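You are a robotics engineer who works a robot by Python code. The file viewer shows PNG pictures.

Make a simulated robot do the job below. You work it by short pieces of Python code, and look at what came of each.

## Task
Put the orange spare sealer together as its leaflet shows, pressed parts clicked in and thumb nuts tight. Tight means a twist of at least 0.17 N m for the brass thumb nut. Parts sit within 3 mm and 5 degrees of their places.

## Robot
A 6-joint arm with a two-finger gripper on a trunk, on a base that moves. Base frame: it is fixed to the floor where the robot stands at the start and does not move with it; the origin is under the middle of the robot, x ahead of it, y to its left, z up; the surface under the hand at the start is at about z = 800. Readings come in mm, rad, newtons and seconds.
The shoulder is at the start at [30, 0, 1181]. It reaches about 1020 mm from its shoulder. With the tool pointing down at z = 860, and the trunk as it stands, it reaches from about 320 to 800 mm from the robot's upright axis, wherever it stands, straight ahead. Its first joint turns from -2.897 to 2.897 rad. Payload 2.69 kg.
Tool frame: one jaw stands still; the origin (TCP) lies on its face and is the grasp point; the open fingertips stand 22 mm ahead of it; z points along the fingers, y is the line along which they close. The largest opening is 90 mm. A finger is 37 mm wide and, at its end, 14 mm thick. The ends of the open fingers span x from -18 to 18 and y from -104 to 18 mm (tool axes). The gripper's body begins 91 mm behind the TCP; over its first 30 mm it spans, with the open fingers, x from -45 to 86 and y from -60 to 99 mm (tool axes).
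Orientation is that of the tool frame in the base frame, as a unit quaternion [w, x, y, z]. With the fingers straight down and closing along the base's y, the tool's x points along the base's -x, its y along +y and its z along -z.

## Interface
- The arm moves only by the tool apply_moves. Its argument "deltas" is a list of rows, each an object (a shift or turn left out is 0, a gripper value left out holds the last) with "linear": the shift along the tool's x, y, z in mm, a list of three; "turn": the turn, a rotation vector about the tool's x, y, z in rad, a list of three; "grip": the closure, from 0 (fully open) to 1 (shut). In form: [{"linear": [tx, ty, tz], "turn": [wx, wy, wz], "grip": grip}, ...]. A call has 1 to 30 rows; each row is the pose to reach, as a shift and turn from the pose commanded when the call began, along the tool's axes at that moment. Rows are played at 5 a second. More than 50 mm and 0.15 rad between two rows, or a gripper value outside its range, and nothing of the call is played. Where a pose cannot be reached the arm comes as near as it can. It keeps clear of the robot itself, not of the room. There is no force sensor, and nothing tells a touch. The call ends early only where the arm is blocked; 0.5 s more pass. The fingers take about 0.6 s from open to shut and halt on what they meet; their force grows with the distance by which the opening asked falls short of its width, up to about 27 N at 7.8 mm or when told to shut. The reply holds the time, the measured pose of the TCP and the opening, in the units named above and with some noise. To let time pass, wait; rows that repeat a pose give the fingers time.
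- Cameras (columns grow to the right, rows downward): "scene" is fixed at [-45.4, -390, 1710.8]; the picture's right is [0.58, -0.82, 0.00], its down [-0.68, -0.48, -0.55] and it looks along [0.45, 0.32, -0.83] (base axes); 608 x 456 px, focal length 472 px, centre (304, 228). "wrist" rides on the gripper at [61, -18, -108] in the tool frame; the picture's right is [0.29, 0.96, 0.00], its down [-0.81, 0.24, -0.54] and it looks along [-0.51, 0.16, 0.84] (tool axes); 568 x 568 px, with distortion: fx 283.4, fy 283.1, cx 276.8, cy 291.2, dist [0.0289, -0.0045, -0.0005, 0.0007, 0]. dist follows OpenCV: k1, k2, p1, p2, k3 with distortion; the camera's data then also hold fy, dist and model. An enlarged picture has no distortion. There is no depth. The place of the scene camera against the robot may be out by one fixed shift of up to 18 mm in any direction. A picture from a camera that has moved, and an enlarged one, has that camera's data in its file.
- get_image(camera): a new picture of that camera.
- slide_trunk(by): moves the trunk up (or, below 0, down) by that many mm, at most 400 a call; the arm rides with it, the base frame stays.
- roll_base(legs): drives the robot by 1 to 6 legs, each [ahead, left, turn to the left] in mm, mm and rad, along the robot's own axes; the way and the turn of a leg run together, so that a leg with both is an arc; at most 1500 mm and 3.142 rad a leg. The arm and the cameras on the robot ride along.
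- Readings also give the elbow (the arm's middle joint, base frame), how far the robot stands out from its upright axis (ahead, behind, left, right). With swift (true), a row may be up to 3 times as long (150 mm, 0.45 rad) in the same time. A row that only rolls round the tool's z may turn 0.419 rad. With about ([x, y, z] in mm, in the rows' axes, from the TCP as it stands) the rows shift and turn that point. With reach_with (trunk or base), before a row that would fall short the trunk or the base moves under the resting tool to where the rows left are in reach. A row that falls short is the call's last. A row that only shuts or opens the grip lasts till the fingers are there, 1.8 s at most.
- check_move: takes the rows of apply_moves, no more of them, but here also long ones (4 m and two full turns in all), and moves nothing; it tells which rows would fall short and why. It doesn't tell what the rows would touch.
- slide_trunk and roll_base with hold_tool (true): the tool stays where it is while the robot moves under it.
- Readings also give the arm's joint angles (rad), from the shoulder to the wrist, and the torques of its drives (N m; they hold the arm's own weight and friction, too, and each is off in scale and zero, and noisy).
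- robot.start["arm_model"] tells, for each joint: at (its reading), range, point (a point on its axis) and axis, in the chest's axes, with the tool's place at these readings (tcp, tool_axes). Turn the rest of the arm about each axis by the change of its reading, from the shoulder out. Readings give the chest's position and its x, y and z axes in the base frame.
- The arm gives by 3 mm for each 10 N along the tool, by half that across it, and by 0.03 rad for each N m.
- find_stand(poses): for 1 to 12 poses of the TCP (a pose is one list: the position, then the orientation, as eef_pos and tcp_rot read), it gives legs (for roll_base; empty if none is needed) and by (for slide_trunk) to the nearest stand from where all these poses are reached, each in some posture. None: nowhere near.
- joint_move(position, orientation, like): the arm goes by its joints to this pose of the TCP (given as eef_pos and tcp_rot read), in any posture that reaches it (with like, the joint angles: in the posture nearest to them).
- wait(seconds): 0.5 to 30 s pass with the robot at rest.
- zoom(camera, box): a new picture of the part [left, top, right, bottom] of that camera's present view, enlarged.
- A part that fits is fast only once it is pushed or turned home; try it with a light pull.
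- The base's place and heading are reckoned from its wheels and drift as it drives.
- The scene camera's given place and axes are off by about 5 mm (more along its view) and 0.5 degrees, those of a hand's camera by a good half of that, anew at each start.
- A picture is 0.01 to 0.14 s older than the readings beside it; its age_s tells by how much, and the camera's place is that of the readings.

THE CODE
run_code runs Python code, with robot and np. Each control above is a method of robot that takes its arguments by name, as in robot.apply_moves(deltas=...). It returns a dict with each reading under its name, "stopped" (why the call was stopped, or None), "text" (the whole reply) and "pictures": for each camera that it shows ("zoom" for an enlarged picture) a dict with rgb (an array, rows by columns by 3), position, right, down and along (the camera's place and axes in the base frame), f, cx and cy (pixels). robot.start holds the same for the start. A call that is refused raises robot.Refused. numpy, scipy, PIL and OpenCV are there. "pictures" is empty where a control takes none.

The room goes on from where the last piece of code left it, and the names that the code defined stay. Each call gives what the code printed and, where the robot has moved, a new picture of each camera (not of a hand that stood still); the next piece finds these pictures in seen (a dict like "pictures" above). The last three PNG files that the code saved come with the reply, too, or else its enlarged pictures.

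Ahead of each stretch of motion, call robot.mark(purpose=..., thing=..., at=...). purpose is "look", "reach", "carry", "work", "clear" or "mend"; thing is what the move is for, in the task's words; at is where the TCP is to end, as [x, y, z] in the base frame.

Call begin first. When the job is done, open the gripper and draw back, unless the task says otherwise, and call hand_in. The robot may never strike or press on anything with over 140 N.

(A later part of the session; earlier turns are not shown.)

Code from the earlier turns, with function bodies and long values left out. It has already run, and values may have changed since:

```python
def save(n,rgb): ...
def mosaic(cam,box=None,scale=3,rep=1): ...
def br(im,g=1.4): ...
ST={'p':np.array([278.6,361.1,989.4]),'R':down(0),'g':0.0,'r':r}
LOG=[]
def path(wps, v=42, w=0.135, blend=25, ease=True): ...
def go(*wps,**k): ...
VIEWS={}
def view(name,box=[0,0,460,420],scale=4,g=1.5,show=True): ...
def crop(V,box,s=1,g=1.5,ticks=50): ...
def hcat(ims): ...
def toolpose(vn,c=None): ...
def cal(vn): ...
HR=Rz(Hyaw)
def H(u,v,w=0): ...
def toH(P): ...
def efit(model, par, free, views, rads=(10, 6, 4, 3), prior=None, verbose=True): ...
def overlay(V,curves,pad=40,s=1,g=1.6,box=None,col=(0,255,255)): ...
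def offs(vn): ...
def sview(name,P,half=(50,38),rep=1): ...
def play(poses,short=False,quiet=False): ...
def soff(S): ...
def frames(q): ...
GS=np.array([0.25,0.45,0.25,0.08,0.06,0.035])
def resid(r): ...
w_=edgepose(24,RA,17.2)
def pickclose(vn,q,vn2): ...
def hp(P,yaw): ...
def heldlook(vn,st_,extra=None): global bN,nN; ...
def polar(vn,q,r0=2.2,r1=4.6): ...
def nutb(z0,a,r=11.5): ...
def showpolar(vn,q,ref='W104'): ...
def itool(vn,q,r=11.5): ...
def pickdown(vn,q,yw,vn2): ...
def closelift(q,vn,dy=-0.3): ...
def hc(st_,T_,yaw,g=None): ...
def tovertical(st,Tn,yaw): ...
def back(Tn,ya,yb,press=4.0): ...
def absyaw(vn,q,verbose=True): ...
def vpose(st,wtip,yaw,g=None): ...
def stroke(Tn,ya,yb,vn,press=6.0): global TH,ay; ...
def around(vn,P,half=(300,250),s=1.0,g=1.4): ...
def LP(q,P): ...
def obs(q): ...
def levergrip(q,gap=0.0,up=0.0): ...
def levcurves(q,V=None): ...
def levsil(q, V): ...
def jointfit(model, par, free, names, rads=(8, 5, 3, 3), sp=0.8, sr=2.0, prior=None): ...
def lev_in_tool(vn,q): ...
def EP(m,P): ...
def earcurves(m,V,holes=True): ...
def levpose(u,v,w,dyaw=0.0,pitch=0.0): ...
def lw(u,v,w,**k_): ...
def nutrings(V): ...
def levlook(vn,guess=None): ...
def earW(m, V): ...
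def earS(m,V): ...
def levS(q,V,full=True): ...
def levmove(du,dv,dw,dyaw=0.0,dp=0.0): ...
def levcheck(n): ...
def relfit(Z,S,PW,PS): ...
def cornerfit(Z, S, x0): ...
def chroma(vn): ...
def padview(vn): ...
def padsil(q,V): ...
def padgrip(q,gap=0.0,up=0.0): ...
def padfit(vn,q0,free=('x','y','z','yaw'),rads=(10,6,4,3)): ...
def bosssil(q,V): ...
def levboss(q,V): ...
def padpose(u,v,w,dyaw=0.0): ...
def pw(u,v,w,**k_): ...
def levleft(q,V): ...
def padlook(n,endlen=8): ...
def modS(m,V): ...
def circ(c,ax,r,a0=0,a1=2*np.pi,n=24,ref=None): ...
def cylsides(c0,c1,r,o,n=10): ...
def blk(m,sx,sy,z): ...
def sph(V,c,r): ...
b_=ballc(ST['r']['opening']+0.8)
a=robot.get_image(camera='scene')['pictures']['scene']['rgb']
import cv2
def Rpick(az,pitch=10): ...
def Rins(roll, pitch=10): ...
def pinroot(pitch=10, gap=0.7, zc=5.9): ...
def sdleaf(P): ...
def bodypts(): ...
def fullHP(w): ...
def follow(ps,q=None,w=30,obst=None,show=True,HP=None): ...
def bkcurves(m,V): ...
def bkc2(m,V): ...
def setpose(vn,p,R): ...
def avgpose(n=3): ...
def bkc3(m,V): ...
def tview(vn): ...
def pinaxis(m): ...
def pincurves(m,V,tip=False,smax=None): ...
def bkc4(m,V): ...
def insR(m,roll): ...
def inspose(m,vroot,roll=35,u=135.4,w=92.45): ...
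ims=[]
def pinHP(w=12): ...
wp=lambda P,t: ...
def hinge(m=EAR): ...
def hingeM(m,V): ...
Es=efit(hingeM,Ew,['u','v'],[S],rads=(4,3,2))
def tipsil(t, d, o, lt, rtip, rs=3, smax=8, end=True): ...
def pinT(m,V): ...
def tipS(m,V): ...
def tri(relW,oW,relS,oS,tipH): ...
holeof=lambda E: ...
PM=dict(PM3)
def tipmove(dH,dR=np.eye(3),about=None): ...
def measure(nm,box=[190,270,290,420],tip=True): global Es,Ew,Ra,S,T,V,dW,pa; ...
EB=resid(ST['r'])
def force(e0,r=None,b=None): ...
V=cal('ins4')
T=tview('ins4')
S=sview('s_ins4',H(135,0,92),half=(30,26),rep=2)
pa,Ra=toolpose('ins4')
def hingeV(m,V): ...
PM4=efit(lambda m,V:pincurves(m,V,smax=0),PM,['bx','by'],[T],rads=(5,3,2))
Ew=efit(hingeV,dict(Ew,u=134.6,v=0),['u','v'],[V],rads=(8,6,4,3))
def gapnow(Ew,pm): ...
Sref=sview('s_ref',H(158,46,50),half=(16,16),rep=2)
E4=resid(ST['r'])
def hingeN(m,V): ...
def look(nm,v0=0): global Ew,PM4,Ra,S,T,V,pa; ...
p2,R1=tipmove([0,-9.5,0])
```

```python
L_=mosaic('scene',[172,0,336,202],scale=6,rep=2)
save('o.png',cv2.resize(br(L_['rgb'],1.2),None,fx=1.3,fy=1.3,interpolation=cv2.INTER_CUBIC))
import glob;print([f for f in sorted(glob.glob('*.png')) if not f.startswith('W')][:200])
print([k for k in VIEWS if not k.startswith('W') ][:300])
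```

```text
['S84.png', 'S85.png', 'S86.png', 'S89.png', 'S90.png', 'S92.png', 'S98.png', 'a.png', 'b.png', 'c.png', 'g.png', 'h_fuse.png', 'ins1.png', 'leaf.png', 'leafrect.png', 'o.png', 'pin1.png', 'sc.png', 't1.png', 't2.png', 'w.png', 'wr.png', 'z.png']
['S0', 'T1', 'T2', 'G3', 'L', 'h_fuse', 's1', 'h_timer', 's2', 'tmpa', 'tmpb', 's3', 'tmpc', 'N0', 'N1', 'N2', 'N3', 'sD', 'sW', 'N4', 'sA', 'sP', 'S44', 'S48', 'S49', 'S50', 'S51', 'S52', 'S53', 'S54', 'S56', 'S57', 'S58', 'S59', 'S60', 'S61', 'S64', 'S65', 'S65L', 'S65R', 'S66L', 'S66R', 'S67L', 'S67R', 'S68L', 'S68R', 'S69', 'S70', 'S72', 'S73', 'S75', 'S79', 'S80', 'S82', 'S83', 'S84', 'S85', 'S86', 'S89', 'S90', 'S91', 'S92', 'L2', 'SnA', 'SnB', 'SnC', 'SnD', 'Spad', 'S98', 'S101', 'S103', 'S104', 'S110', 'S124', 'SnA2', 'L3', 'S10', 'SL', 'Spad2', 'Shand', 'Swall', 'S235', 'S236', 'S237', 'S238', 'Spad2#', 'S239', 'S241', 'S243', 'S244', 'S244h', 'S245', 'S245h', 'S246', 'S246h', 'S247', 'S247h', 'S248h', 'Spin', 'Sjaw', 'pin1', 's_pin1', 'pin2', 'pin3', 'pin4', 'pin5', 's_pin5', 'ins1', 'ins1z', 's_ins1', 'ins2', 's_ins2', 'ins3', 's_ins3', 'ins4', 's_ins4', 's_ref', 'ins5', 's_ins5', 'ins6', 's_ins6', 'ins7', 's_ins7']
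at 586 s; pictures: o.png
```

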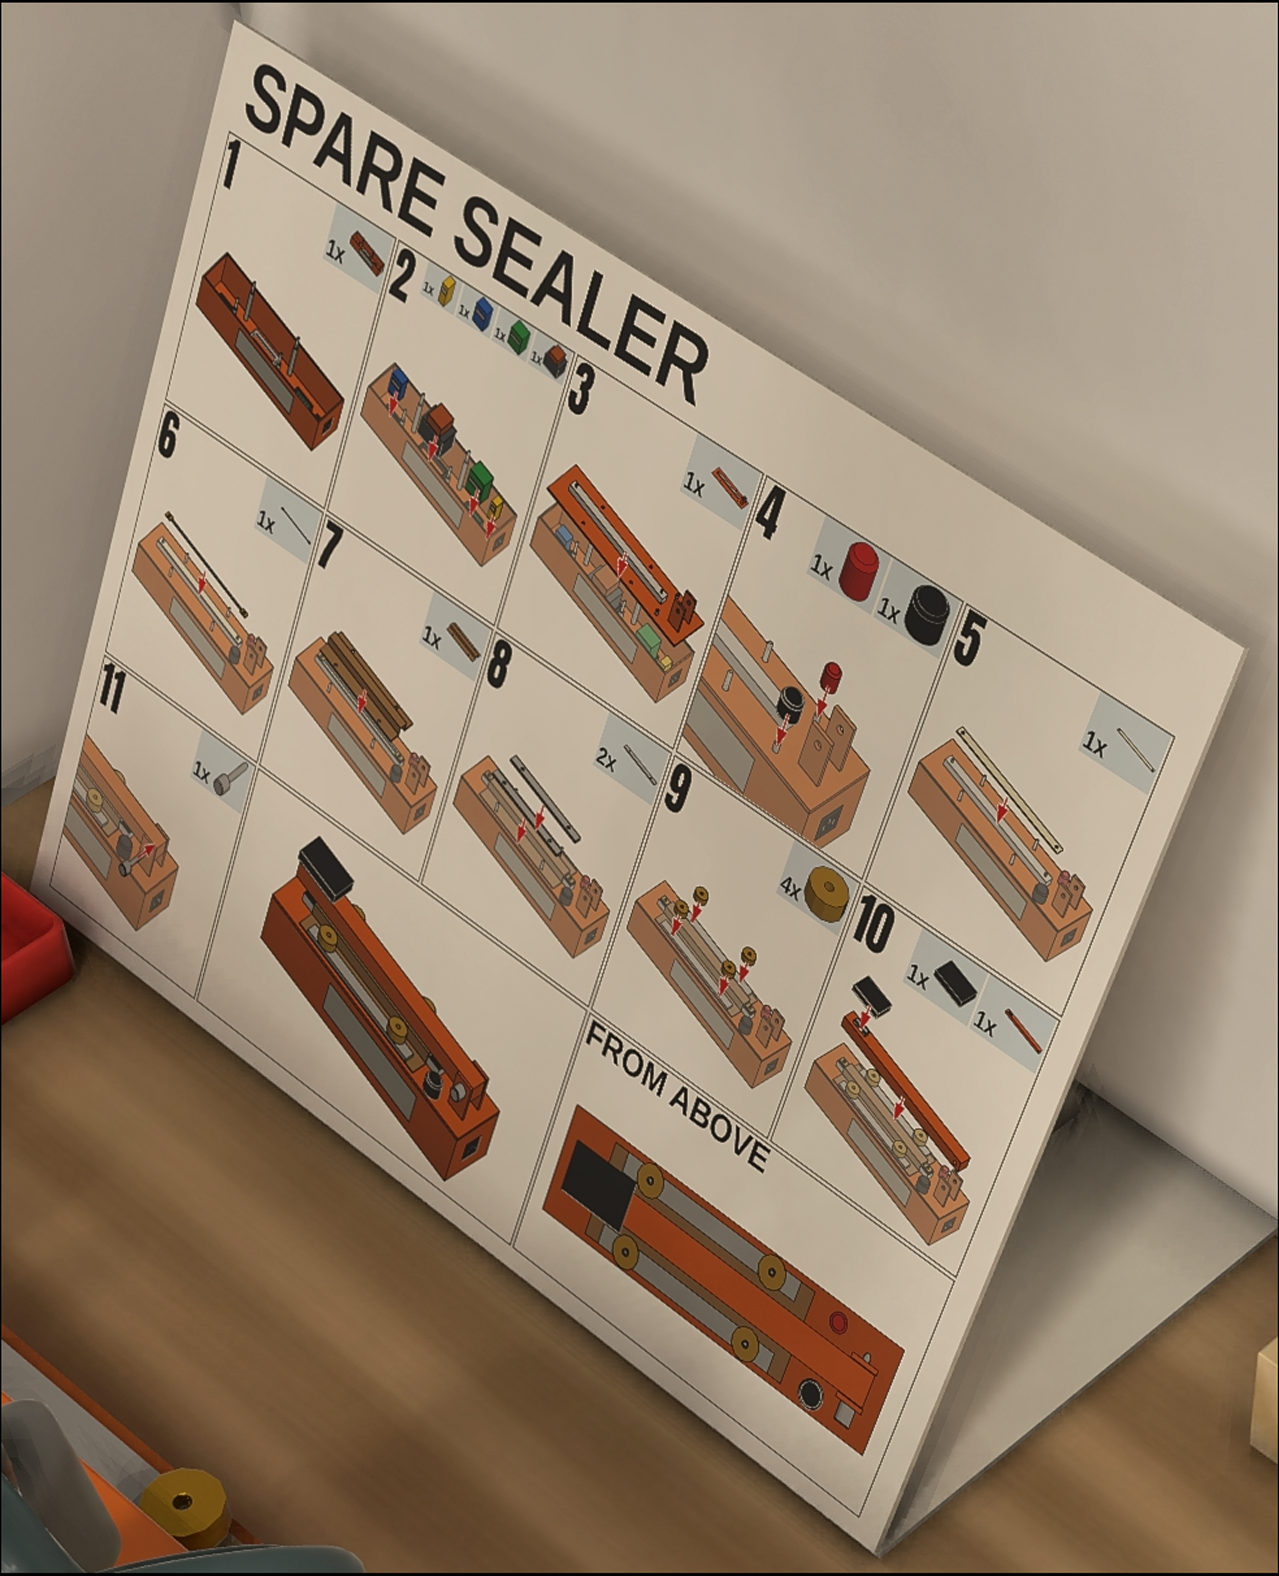

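```python
print(len(LOG))
def Fz(r):
    try:
        e=resid(r);ax,pt,Rs,tcp=frames(r['joint angles']);P=tcp
        J=np.array([np.r_[np.cross(a,(P-o)/1000),a] for a,o in zip(ax,pt)])
        x=np.linalg.lstsq(np.vstack([-J/GS[:,None],np.diag([0,0,0,1/0.15,1/0.15,1/0.15])]),np.r_[e/GS,np.zeros(6)],rcond=None)[0];return x[2]
    except Exception as ex: return np.nan
for i,(p,R,g,r_) in enumerate(LOG):
    t=r_['time_s']
    if t<135 or 545<t<561: print(i,t,toH(p).round(1),'meas w %.1f'%toH(np.array(r_['eef_pos']))[2],'open',r_['opening'],'Fz %.0f'%Fz(r_))
```

```text
275
0 8.6 [ 55.7  72.4 176. ] meas w 177.6 open 49.4 Fz 1
1 11.3 [201.  199.4  78.3] meas w 77.5 open 32.0 Fz 0
2 13.0 [203.7 206.3  32.2] meas w 31.2 open 11.9 Fz 0
3 16.8 [136.   -0.5 103.9] meas w 105.5 open 11.9 Fz -0
4 18.2 [138.8   0.3  50.2] meas w 50.1 open 11.9 Fz -1
5 19.5 [139.5  -0.1  35.8] meas w 42.3 open 11.4 Fz 20
6 20.3 [139.5  -0.1  44.5] meas w 42.3 open 11.4 Fz -11
7 21.0 [139.5  -0.1  42.5] meas w 42.4 open 21.6 Fz -5
8 23.9 [168.9  85.8  95.4] meas w 95.2 open 54.7 Fz -1
9 25.8 [167.2  89.   32.4] meas w 31.7 open 34.7 Fz -1
10 29.1 [107.1  -0.2 102.9] meas w 101.8 open 34.7 Fz -1
11 30.6 [106.5  -0.4  52.5] meas w 52.5 open 34.7 Fz 2
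12 31.9 [106.5  -0.4  36.8] meas w 41.5 open 34.7 Fz 15
13 32.6 [106.5  -0.4  45. ] meas w 41.7 open 34.7 Fz -10
14 34.0 [107.3  -0.4  71.5] meas w 73.2 open 42.2 Fz -2
15 36.1 [126.7   0.3  61.6] meas w 63.9 open 10.2 Fz 5
16 37.3 [130.5   0.3  50.1] meas w 61.5 open 2.4 Fz 40
17 42.0 [74.3 95.7 87.4] meas w 86.5 open 39.8 Fz 0
18 43.7 [76.6 97.8 32.6] meas w 32.5 open 24.9 Fz 1
19 46.1 [-133.8    0.1  104.5] meas w 104.1 open 24.9 Fz 1
20 47.6 [-134.7    0.9   51.3] meas w 50.2 open 24.9 Fz -1
21 48.7 [-134.7    0.9   35.1] meas w 42.9 open 24.9 Fz 17
22 49.5 [-134.7    0.9   43.9] meas w 42.9 open 24.9 Fz -3
23 50.1 [-134.7    0.9   43.9] meas w 43.5 open 33.1 Fz -1
24 54.5 [-45.4  93.6  99.7] meas w 99.3 open 67.7 Fz 1
25 56.9 [-47.6  96.3  31.8] meas w 31.4 open 55.4 Fz 0
26 59.7 [  7.6  -0.  100. ] meas w 99.8 open 55.4 Fz -9
27 61.1 [ 7.4  1.1 52.1] meas w 52.6 open 55.4 Fz -8
28 62.2 [ 7.4  1.1 35.4] meas w 41.9 open 55.4 Fz 11
29 63.3 [ 7.4  1.1 44.7] meas w 44.2 open 55.4 Fz -7
30 64.3 [ 7.4  1.1 30.4] meas w 43.1 open 55.4 Fz 25
31 65.5 [ 7.4  1.1 44.4] meas w 43.4 open 55.4 Fz -9
32 66.1 [ 7.4  1.1 46. ] meas w 45.6 open 55.4 Fz -9
33 67.2 [ 7.4  1.1 31.4] meas w 41.9 open 55.4 Fz 22
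34 67.8 [ 7.4  1.1 41.5] meas w 41.9 open 55.4 Fz -7
35 68.6 [ 7.4  1.1 41.5] meas w 42.0 open 63.5 Fz -0
36 70.5 [111.   -0.1  81.7] meas w 83.1 open 47.8 Fz -2
37 72.6 [107.8  -0.   47.3] meas w 46.5 open 35.2 Fz -0
38 74.0 [107.1  -0.   34.8] meas w 42.1 open 34.8 Fz 21
39 75.5 [107.1  -0.   44.4] meas w 43.8 open 34.8 Fz -11
40 76.3 [107.1  -0.   42.1] meas w 43.9 open 34.8 Fz 0
41 77.7 [107.1  -0.   42.1] meas w 41.9 open 45.8 Fz 1
42 78.6 [110.7  -0.   42.1] meas w 43.0 open 45.8 Fz 2
43 79.0 [112.   -0.   42.1] meas w 41.7 open 45.8 Fz 2
44 81.8 [109.2  -0.   69.1] meas w 69.4 open 45.8 Fz -2
45 86.2 [458.9 300.3  79.4] meas w 79.2 open 34.6 Fz -0
46 88.4 [459.4 306.3  36.5] meas w 38.8 open 24.0 Fz 5
47 89.0 [459.4 306.3  36.5] meas w 38.8 open 0.0 Fz 5
48 92.1 [578.9 296.1  92.6] meas w 92.2 open 40.1 Fz 0
49 94.0 [581.8 305.6  42.2] meas w 41.6 open 23.7 Fz 0
50 96.1 [581.8 305.6  64.2] meas w 62.3 open 23.1 Fz -4
51 101.5 [122.8  10.9 116.4] meas w 117.3 open 23.1 Fz -4
52 102.6 [121.8  -8.6 109.2] meas w 109.7 open 23.1 Fz -3
53 103.8 [121.9  -7.6 101.2] meas w 101.1 open 23.1 Fz -3
54 104.9 [121.9  -7.6  86.7] meas w 89.6 open 23.1 Fz 5
55 106.0 [121.9  -7.6  86.7] meas w 86.0 open 34.5 Fz 1
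56 108.4 [287.8  18.7  61.2] meas w 61.1 open 28.4 Fz 0
57 110.0 [288.9  18.8  24.8] meas w 24.7 open 25.5 Fz 1
58 110.6 [288.9  18.8  24.8] meas w 24.5 open 13.5 Fz 0
59 113.0 [ 97.2  35.9 104.1] meas w 104.4 open 12.7 Fz -1
60 114.1 [97.4 34.4 97.7] meas w 98.1 open 12.7 Fz -0
61 115.4 [96.8 32.8 90.4] meas w 91.2 open 12.7 Fz 2
62 116.3 [96.9 33.1 80.8] meas w 88.2 open 12.7 Fz 19
63 117.5 [96.9 33.1 89.1] meas w 88.5 open 12.7 Fz -3
64 118.0 [96.9 33.1 90.4] meas w 90.2 open 12.7 Fz -3
65 118.5 [96.9 33.1 86.8] meas w 86.5 open 12.7 Fz 1
66 119.4 [96.9 33.1 86.8] meas w 86.5 open 20.0 Fz 1
67 120.5 [ 95.6  34.6 110.8] meas w 110.5 open 20.0 Fz -0
68 122.7 [241.4 214.7  59.2] meas w 59.0 open 34.2 Fz 1
69 124.0 [242.1 214.8  24.8] meas w 24.1 open 28.0 Fz 0
70 124.7 [242.1 214.8  24.8] meas w 23.8 open 20.6 Fz 0
71 127.7 [ 92.8 -33.4 101.5] meas w 101.0 open 20.6 Fz -0
72 129.1 [ 91.7 -33.7  91. ] meas w 91.9 open 20.6 Fz 2
73 130.2 [ 91.7 -33.7  80.7] meas w 85.8 open 20.6 Fz 18
74 131.3 [ 91.7 -33.7  90. ] meas w 90.3 open 20.6 Fz -2
75 131.7 [ 91.7 -33.7  85.8] meas w 86.6 open 20.6 Fz -3
76 132.5 [ 91.7 -33.7  85.8] meas w 86.3 open 27.3 Fz 4
77 133.6 [ 90.3 -35.3 109.8] meas w 110.3 open 27.3 Fz 2
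252 548.6 [211.9  12.8  50.2] meas w 49.3 open 47.0 Fz -0
253 549.9 [213.5  12.1  25.6] meas w 24.7 open 45.0 Fz 5
254 550.6 [214.8  11.7  27. ] meas w 26.8 open 39.4 Fz 0
255 551.5 [214.8  11.7  43. ] meas w 42.6 open 38.8 Fz 0
256 554.9 [-119.6   20.8  137.7] meas w 138.1 open 38.8 Fz -1
257 555.8 [-120.    21.4  128.2] meas w 128.6 open 38.8 Fz 1
258 556.6 [-119.7   20.5  122.4] meas w 127.9 open 38.8 Fz 11
259 557.4 [-119.5   19.7  117.2] meas w 127.8 open 38.8 Fz 25
260 558.7 [-120.1   21.2  129.5] meas w 129.9 open 38.8 Fz -3
261 559.4 [-120.1   21.2  126. ] meas w 127.7 open 38.8 Fz -0
262 560.1 [-120.1   21.2  126. ] meas w 127.3 open 46.9 Fz -0
at 586 s; pictures: none, as the robot has not moved
```

```python
P7=ST['p'].copy();R1=ST['R'];hv=lambda v,w=0,u=0:P7+HR@np.array([u,v,w],float)
Sref=sview('s_ref2',H(158,46,50),half=(16,16),rep=2);E7=resid(ST['r'])
robot.mark(purpose='work',thing='hinge pin',at=[float(x) for x in hv(14,-3.5)])
ps=path([(hv(-7),R1,None)],v=3.5)
_p=ST['p'];ST['p']=hv(-7);ps2=path([(hv(7.5),R1,None),(hv(14,-3.5),R1,None)],v=3,blend=1);ST['p']=_p
play(ps+ps2)
force(E4);force(E7)
look('ins8',3.5)
```

```text
t 588.6 pos [263.1 103.7 894.6] err [-5.634 -1.395  1.213] rot err mrad [2. 7. 8.] yaw -7.03 open 11.2 stop None
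   q [0.026, 0.145, 0.0, 2.225, 0.85, 0.707, -0.501] tau [3.15, -16.0, -1.85, -15.85, 0.98, -2.16, 0.05] chest [-210.4, -0.5, 940.9]
force on hand (u,v,w) [  0.4 -10.5   2.3] moment [ 0.22  0.06 -0.09] e [ 1.44  1.51 -4.12  0.39 -1.96 -0.  ]
force on hand (u,v,w) [ -1.2 -11.6   2.4] moment [ 0.11 -0.1  -0.12] e [ 2.49  1.31 -4.38  0.49 -2.38 -0.05]
{'u': 136.52, 'v': 4.27} n 40 med px 0.11
{'bx': -23.2, 'by': -6.45} n 33 med px 1.06
on-axis root rel [ 0.41  0.28 -0.34] t -3.7
offs [ 1.6  -5.35  1.36]
at 589 s; pictures: scene, wrist, o.png
```

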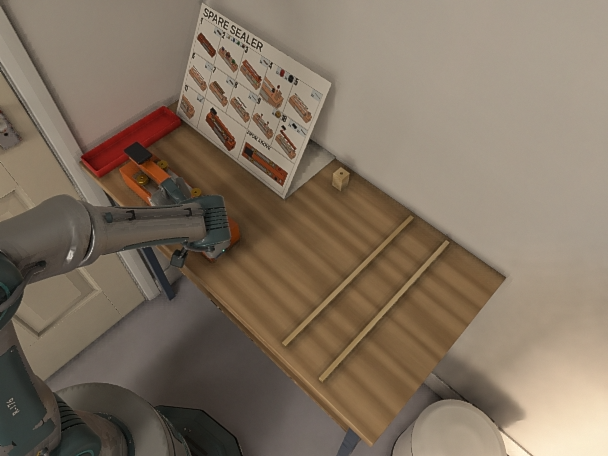

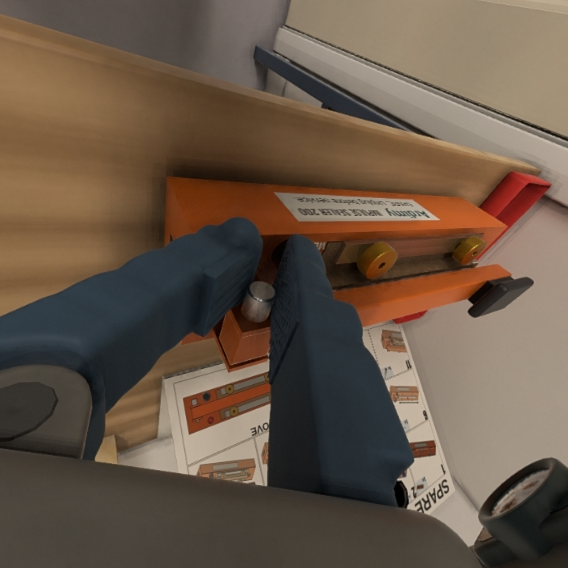

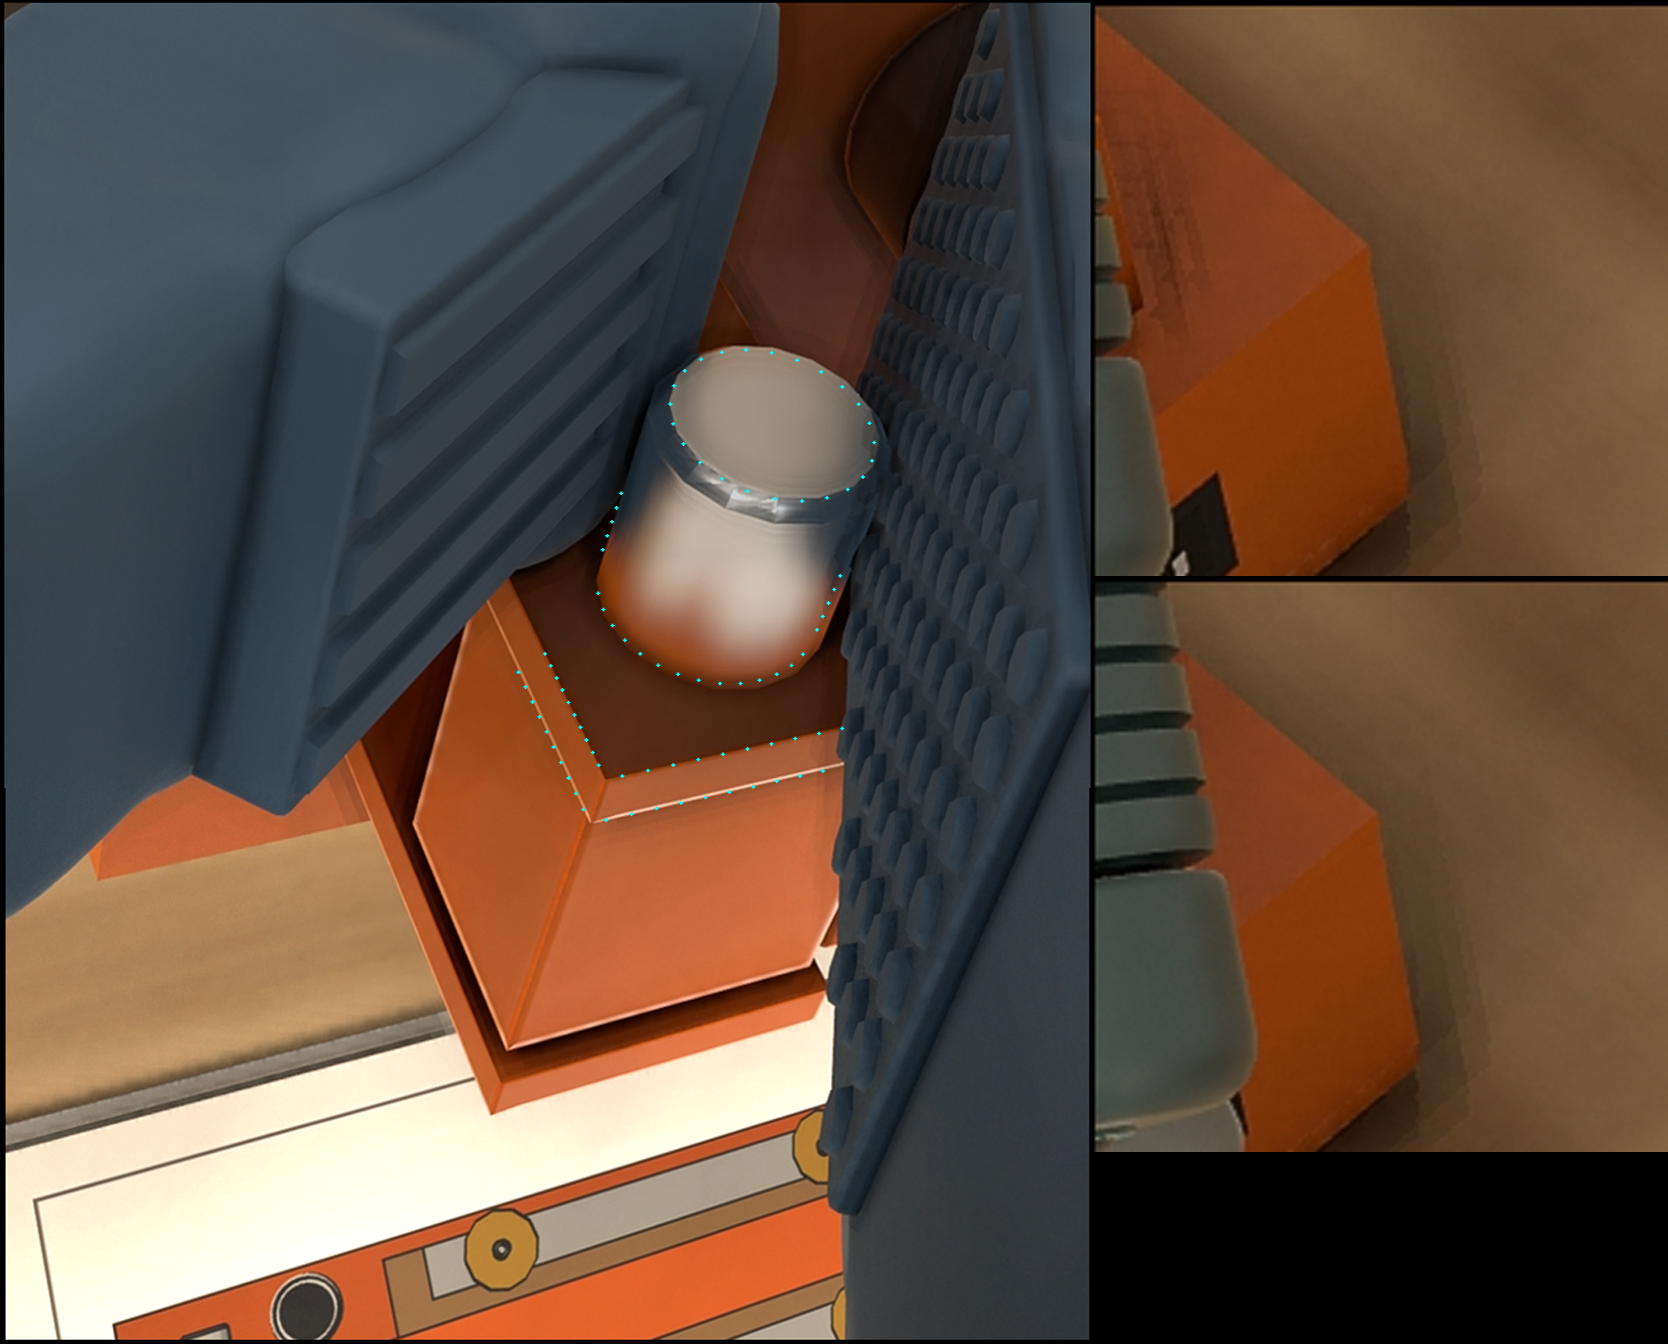

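```python
PM8=efit(lambda m,V:pincurves(m,V,smax=0),dict(PM4,bx=-21,bz=4.8),['bx','by','bz'],[T],rads=(6,3,2));gapnow(Ew,PM8);PM4=PM8
Sref=S
p2=ST['p']+HR@np.array([0,-6.4,0.7])
robot.mark(purpose='work',thing='hinge pin',at=[float(x) for x in p2])
go((p2,None,None),v=2.5)
force(E4);force(E7)
look('ins9',3.8)
```

```text
{'bx': -20.96, 'by': -6.53, 'bz': 4.05} n 39 med px 0.82
on-axis root rel [ 0.2   0.37 -0.16] t 0.3
t 589.8 pos [261.4 104.7 894.8] err [-0.993 -1.267  0.713] rot err mrad [ 4.  4. 10.] yaw -6.85 open 11.1 stop None
   q [0.026, 0.134, 0.0, 2.234, 0.853, 0.705, -0.506] tau [1.61, -17.74, -1.55, -10.36, 0.27, 0.05, 0.03] chest [-207.0, -0.2, 941.4]
force on hand (u,v,w) [-1.   2.7  0.1] moment [-0.14  0.08  0.04] e [-0.1  -0.55  1.39 -0.32  0.25 -0.02]
force on hand (u,v,w) [-2.6  1.7  0.1] moment [-0.25 -0.07  0.01] e [ 0.95 -0.75  1.13 -0.22 -0.17 -0.07]
{'u': 135.18, 'v': 4.98} n 40 med px 0.22
{'bx': -21.42, 'by': -6.57} n 40 med px 0.72
on-axis root rel [ 0.07 -0.42 -0.06] t 2.2
offs [ 0.97 -0.84  1.67]
at 590 s; pictures: scene, wrist, o.png
```

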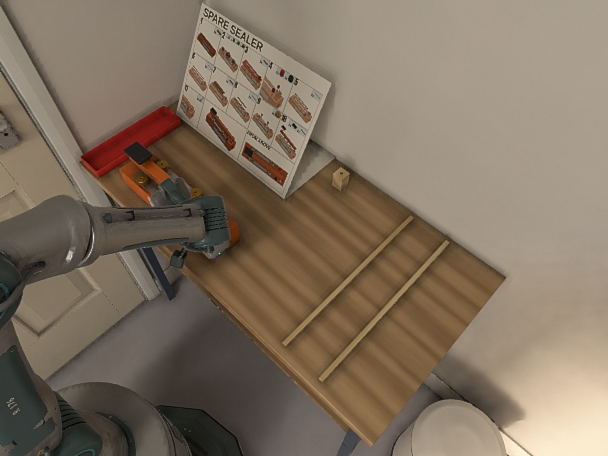

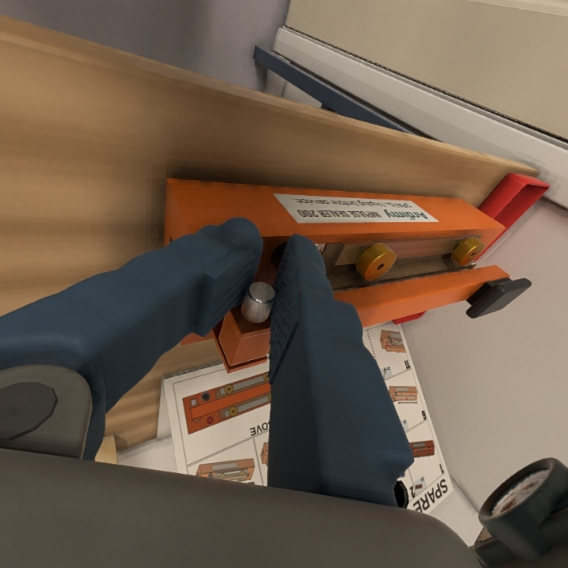

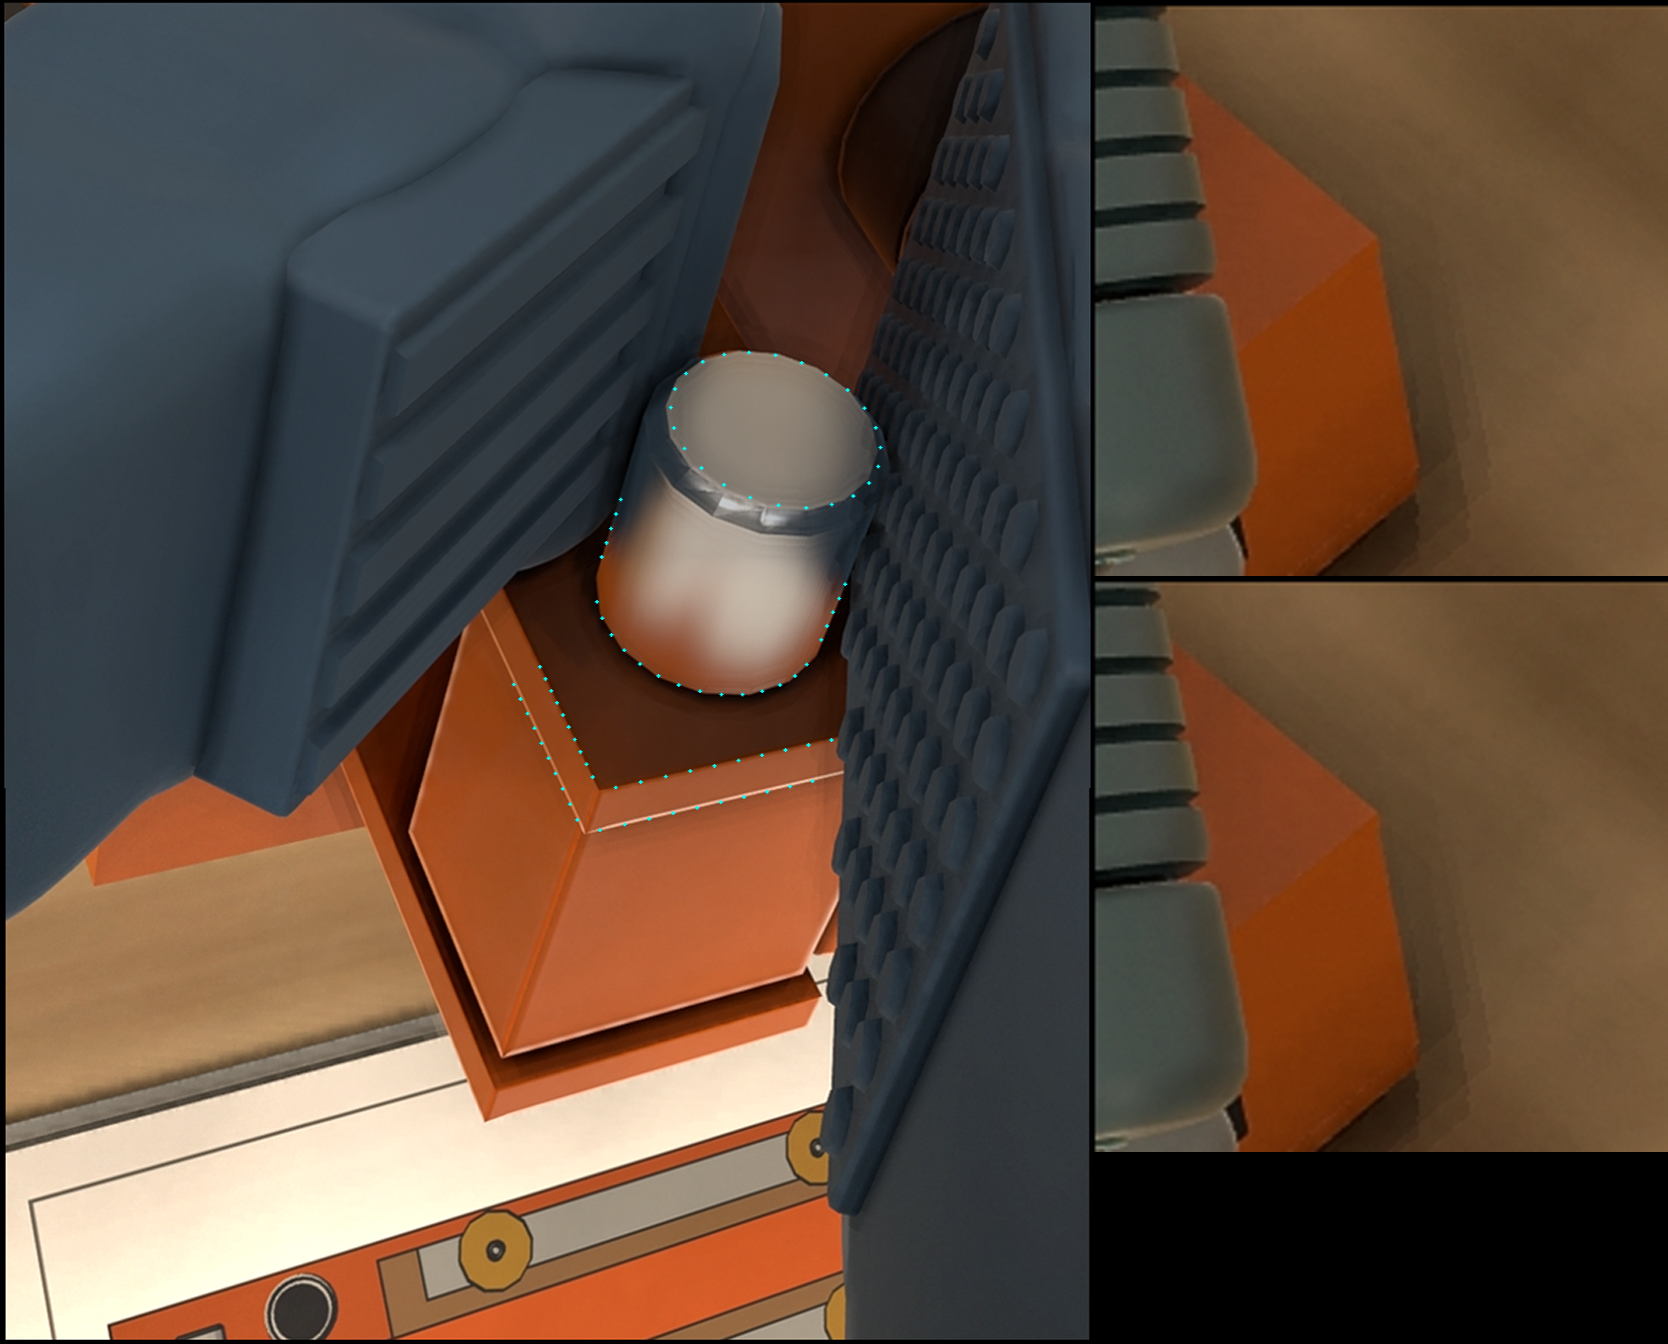

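```python
E9=resid(ST['r'])
p2=ST['p']+HR@np.array([0,-1.6,0])
go((p2,None,None),v=2)
force(E9);force(E7)
look('ins10',4.5)
```

```text
t 590.5 pos [259.2 105.8 895.9] err [-1.608 -0.385  1.813] rot err mrad [3. 2. 9.] yaw -6.82 open 11.1 stop None
   q [0.026, 0.131, 0.0, 2.239, 0.855, 0.703, -0.508] tau [1.79, -16.46, -1.54, -10.77, 0.23, 0.16, 0.14] chest [-207.2, -0.2, 941.4]
force on hand (u,v,w) [-0.  -0.7  0.3] moment [ 0.25 -0.02 -0.04] e [ 0.18  1.17 -0.42 -0.04  0.11  0.11]
force on hand (u,v,w) [-2.6  1.   0.4] moment [-0.   -0.1  -0.03] e [ 1.13  0.42  0.71 -0.26 -0.06  0.04]
{'u': 134.4, 'v': 5.97} n 40 med px 0.21
{'bx': -21.45, 'by': -6.56} n 39 med px 0.77
on-axis root rel [ 0.09 -2.43 -0.08] t 2.7
offs [ 0.4  -0.66  1.9 ]
at 590 s; pictures: scene, wrist, o.png
```

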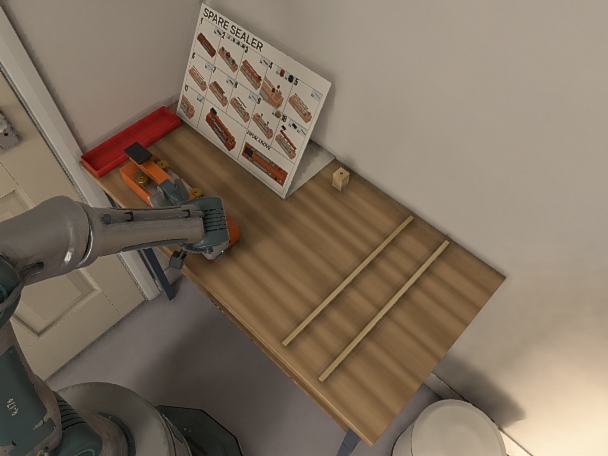

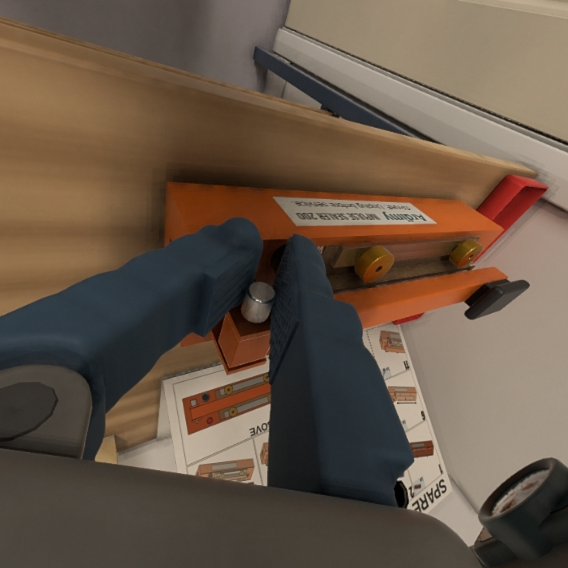

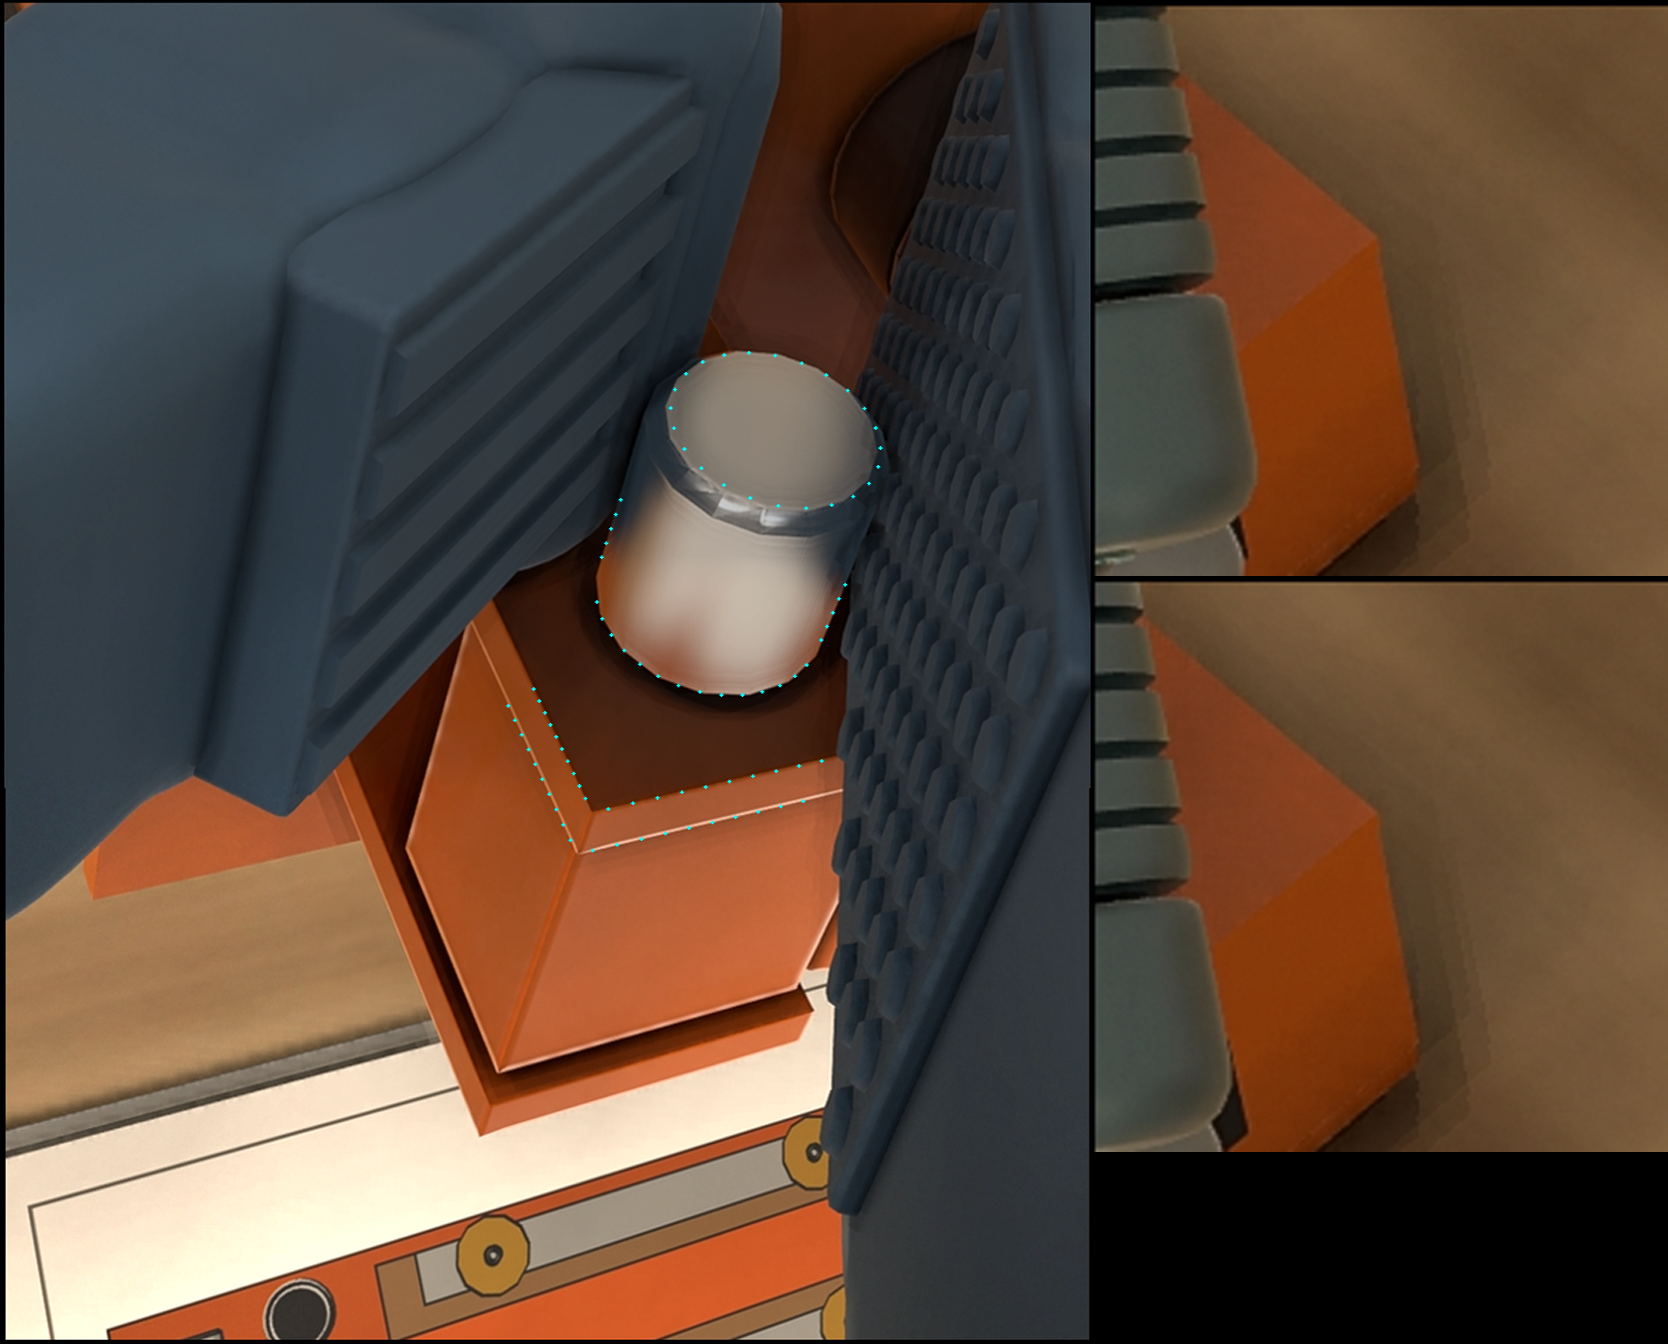

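```python
for k in VIEWS:
    V_=VIEWS[k]
    if 'r' in V_ and (554<V_['r']['time_s']<560 or 17<V_['r']['time_s']<21 or 29<V_['r']['time_s']<34 or 72<V_['r']['time_s']<78 or 113<V_['r']['time_s']<119 or 127<V_['r']['time_s']<132 or 46<V_['r']['time_s']<50): print(k,V_['r']['time_s'],V_['rgb'].shape,toH(V_['cmd'][0]).round(1))
ims=[]
for k in ['W244','W245','W246','W247','W248']:
    if k in VIEWS: ims.append(around(k,H(-148,0,104),half=(170,200),s=1,g=1.8))
ims2=[cv2.resize(br(VIEWS[k]['rgb'],1.8),(340,340)) for k in ['S244h','S245h','S246h','S247h','S248h']]
a=hcat(ims);b_=hcat(ims2);w_=max(a.shape[1],b_.shape[1]);pad_=lambda x:np.pad(x,((0,0),(0,w_-x.shape[1]),(0,0)))
save('o.png',np.vstack([pad_(a),pad_(b_)]))
```

```text
Traceback (most recent call last):
  File "code392", line 3, in <module>
    if 'r' in V_ and (554<V_['r']['time_s']<560 or 17<V_['r']['time_s']<21 or 29<V_['r']['time_s']<34 or 72<V_['r']['time_s']<78 or 113<V_['r']['time_s']<119 or 127<V_['r']['time_s']<132 or 46<V_['r']['time_s']<50): print(k,V_['r']['time_s'],V_['rgb'].shape,toH(V_['cmd'][0]).round(1))
                          ~~~~~~~^^^^^^^^^^
KeyError: 'time_s'
at 590 s; pictures: none, as the robot has not moved
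```

```python
for k in VIEWS:
    V_=VIEWS[k];t=V_.get('r',{}).get('time_s',0)
    if (554<t<560 or 17<t<21 or 29<t<34 or 72<t<78 or 113<t<119 or 127<t<132 or 46<t<50): print(k,t,V_['rgb'].shape,toH(V_['cmd'][0]).round(1))
ims=[]
for k in ['W244','W245','W246','W247','W248']:
    if k in VIEWS: ims.append(around(k,H(-148,0,104),half=(170,200),s=1,g=1.8))
ims2=[cv2.resize(br(VIEWS[k]['rgb'],1.8),(340,340)) for k in ['S244h','S245h','S246h','S247h','S248h']]
a=hcat(ims);b_=hcat(ims2);w_=max(a.shape[1],b_.shape[1]);pad_=lambda x:np.pad(x,((0,0),(0,w_-x.shape[1]),(0,0)))
save('o.png',np.vstack([pad_(a),pad_(b_)]))
```

```text
W5 18.2 (1140, 1140, 3) [138.8   0.3  50.2]
W6 19.5 (760, 760, 3) [139.5  -0.1  35.8]
W7 20.3 (760, 760, 3) [139.5  -0.1  44.5]
W9 29.1 (1080, 1080, 3) [107.1  -0.2 102.9]
W10 31.9 (760, 1000, 3) [106.5  -0.4  36.8]
W11 32.6 (760, 1000, 3) [106.5  -0.4  45. ]
W14 46.1 (1080, 1200, 3) [-133.8    0.1  104.5]
tmpb 75.5 (568, 568, 3) [107.1  -0.   44.4]
N0 77.7 (570, 570, 3) [107.1  -0.   42.1]
W30 114.1 (568, 568, 3) [97.4 34.4 97.7]
W30b 114.1 (920, 1136, 3) [97.4 34.4 97.7]
W31 115.4 (760, 1056, 3) [96.8 32.8 90.4]
W32 116.3 (760, 1056, 3) [96.9 33.1 80.8]
W33 117.5 (760, 1056, 3) [96.9 33.1 89.1]
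W34 118.0 (760, 1056, 3) [96.9 33.1 90.4]
W37 127.7 (1040, 1136, 3) [ 92.8 -33.4 101.5]
W38 129.1 (780, 920, 3) [ 91.7 -33.7  91. ]
W39 130.2 (780, 920, 3) [ 91.7 -33.7  80.7]
W40 131.3 (780, 920, 3) [ 91.7 -33.7  90. ]
W243 554.9 (1840, 1440, 3) [-119.6   20.8  137.7]
W243# 554.9 (1840, 1440, 3) [-119.6   20.8  137.7]
W244 555.8 (1840, 1440, 3) [-120.    21.4  128.2]
W244# 555.8 (1840, 1440, 3) [-120.    21.4  128.2]
W245 556.6 (1840, 1440, 3) [-119.7   20.5  122.4]
W245# 556.6 (1840, 1440, 3) [-119.7   20.5  122.4]
W246 557.4 (1840, 1440, 3) [-119.5   19.7  117.2]
W246# 557.4 (1840, 1440, 3) [-119.5   19.7  117.2]
W247 558.7 (1840, 1440, 3) [-120.1   21.2  129.5]
W247# 558.7 (1840, 1440, 3) [-120.1   21.2  129.5]
W248 559.4 (1840, 1440, 3) [-120.1   21.2  126. ]
W244 [607, 411, 947, 811]
W245 [610, 417, 950, 817]
W246 [612, 417, 952, 817]
W247 [608, 412, 948, 812]
W248 [611, 421, 951, 821]
at 590 s; pictures: o.png
```

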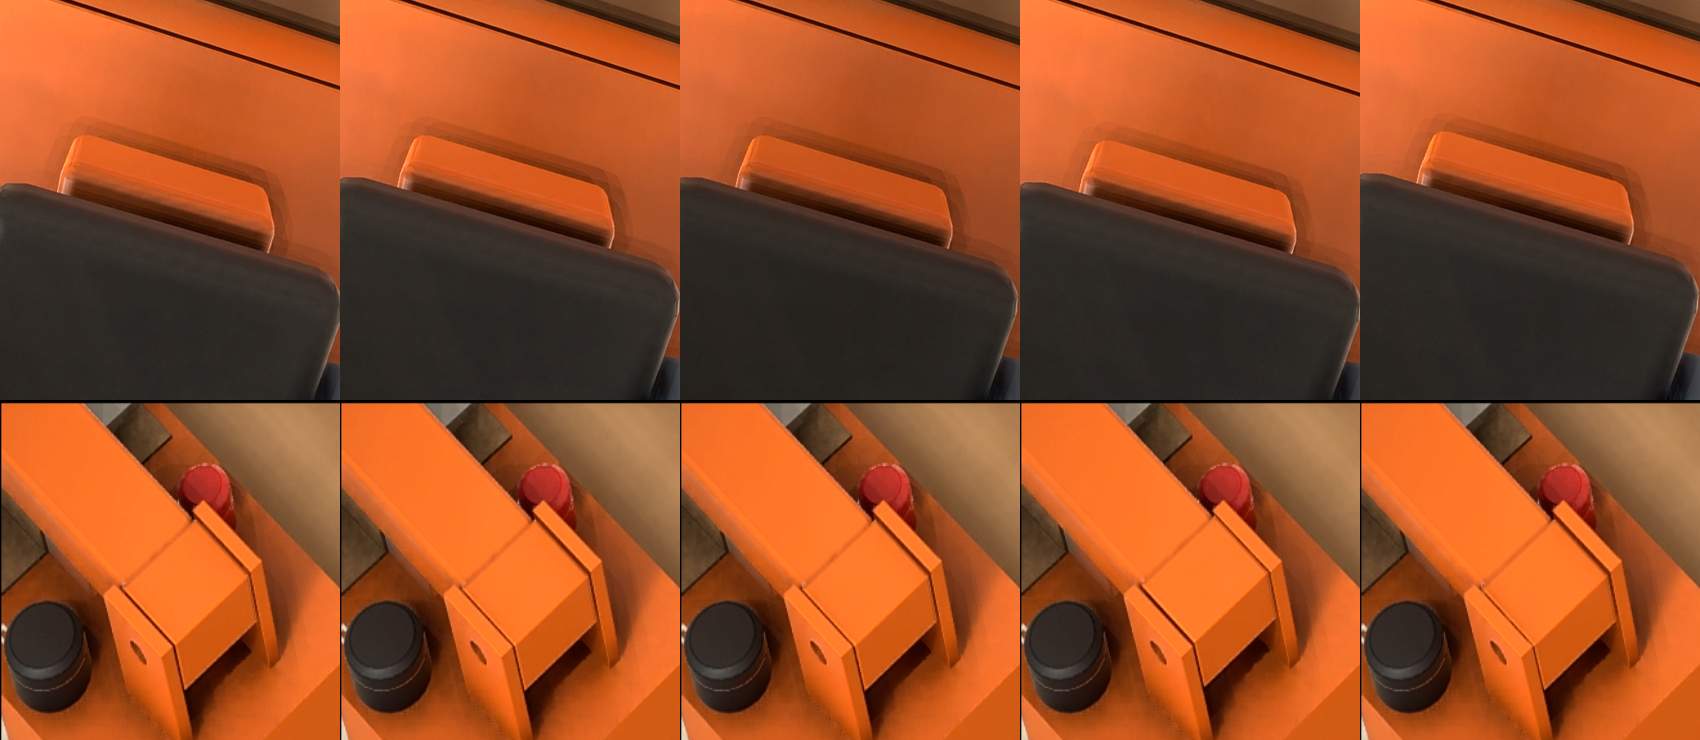

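```python
P10=ST['p'].copy();R1=ST['R'];hv=lambda v,w=0,u=0:P10+HR@np.array([u,v,w],float)
robot.mark(purpose='work',thing='hinge pin',at=[float(x) for x in hv(-42.5)])
go((hv(-8,0,-0.6),R1,None),(hv(-42.5,0,-0.3),R1,None),v=7,blend=2)
force(EB)
view('ins11',box=[190,270,290,420],scale=6,show=False);V=cal('ins11');T=tview('ins11');S=sview('s_ins11',H(135,-20,92),half=(30,26),rep=2);pa,Ra=toolpose('ins11')
Ew=efit(hingeM,dict(Ew,u=134.8,v=4.5),['u','v'],[V],rads=(14,8,4,3));Es=efit(hingeM,dict(Es,u=135.5,v=3.3),['u','v'],[S],rads=(6,4,3,2))
PM5=efit(pinT,dict(PM,bx=-21.45,bz=4.05,by=-6.55),['bx','by','lat','pit'],[T],rads=(12,8,5,3,2))
b3,d3=pinaxis(PM5);dW=Ra@d3;t0=toH(pa+Ra@(b3+d3*PM5['L']));print('tip rel',t0-holeof(Ew),'dir',HR.T@dW)
ts=t0-holeof(Ew)+holeof(Es)+[-0.6,1.2,0]
Ts=efit(tipS,dict(u=ts[0],v=ts[1],w=ts[2],lt=PM['lt'],rtip=PM['rtip']),['u','v'],[S],rads=(4,3,2))
rel=tri(t0-holeof(Ew),V['position'],np.array([Ts['u'],Ts['v'],Ts['w']])-holeof(Es),S['position'],t0);print(rel)
save('o.png',hcat([overlay(V,hingeM(Ew,V)+[pa+c@Ra.T for c in pinT(PM5,T)],s=1.7,g=1.3,box=[100,0,560,900]),overlay(S,hingeM(Es,S)+tipS(Ts,S),s=7,g=1.4,box=[100,100,240,220])]))
```

```text
t 592.3 pos [216.5 109.8 894.6] err [-2.246 -2.475  0.513] rot err mrad [4. 3. 7.] yaw -6.94 open 11.1 stop None
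   q [0.014, 0.038, 0.0, 2.356, 0.878, 0.681, -0.527] tau [0.78, -14.09, -1.12, -10.66, 0.52, 0.05, 0.09] chest [-209.7, 0.5, 940.2]
force on hand (u,v,w) [-1.7  0.  -1. ] moment [ 0.15 -0.06 -0.08] e [ 0.78  0.45 -0.43 -0.12  0.    0.04]
{'u': 135.58, 'v': 3.99} n 96 med px 1.57
{'u': 135.7, 'v': 3.44} n 98 med px 0.71
{'bx': -21.25, 'by': -6.45, 'lat': 0.73, 'pit': 12.22} n 95 med px 0.20
tip rel [-0.04  -4.675 -0.561] dir [-0.044  0.999 -0.024]
{'u': 135.66, 'v': -19.03} n 22 med px 0.10
rays [-0.37  0.82 -0.44] [-0.51  0.26 -0.82] moves [0.31 0.14] wrist [-0.15 -4.42 -0.7 ] scene [-0.19 -4.43 -0.68]
[-0.168 -4.425 -0.69 ]
at 592 s; pictures: scene, wrist, o.png
```

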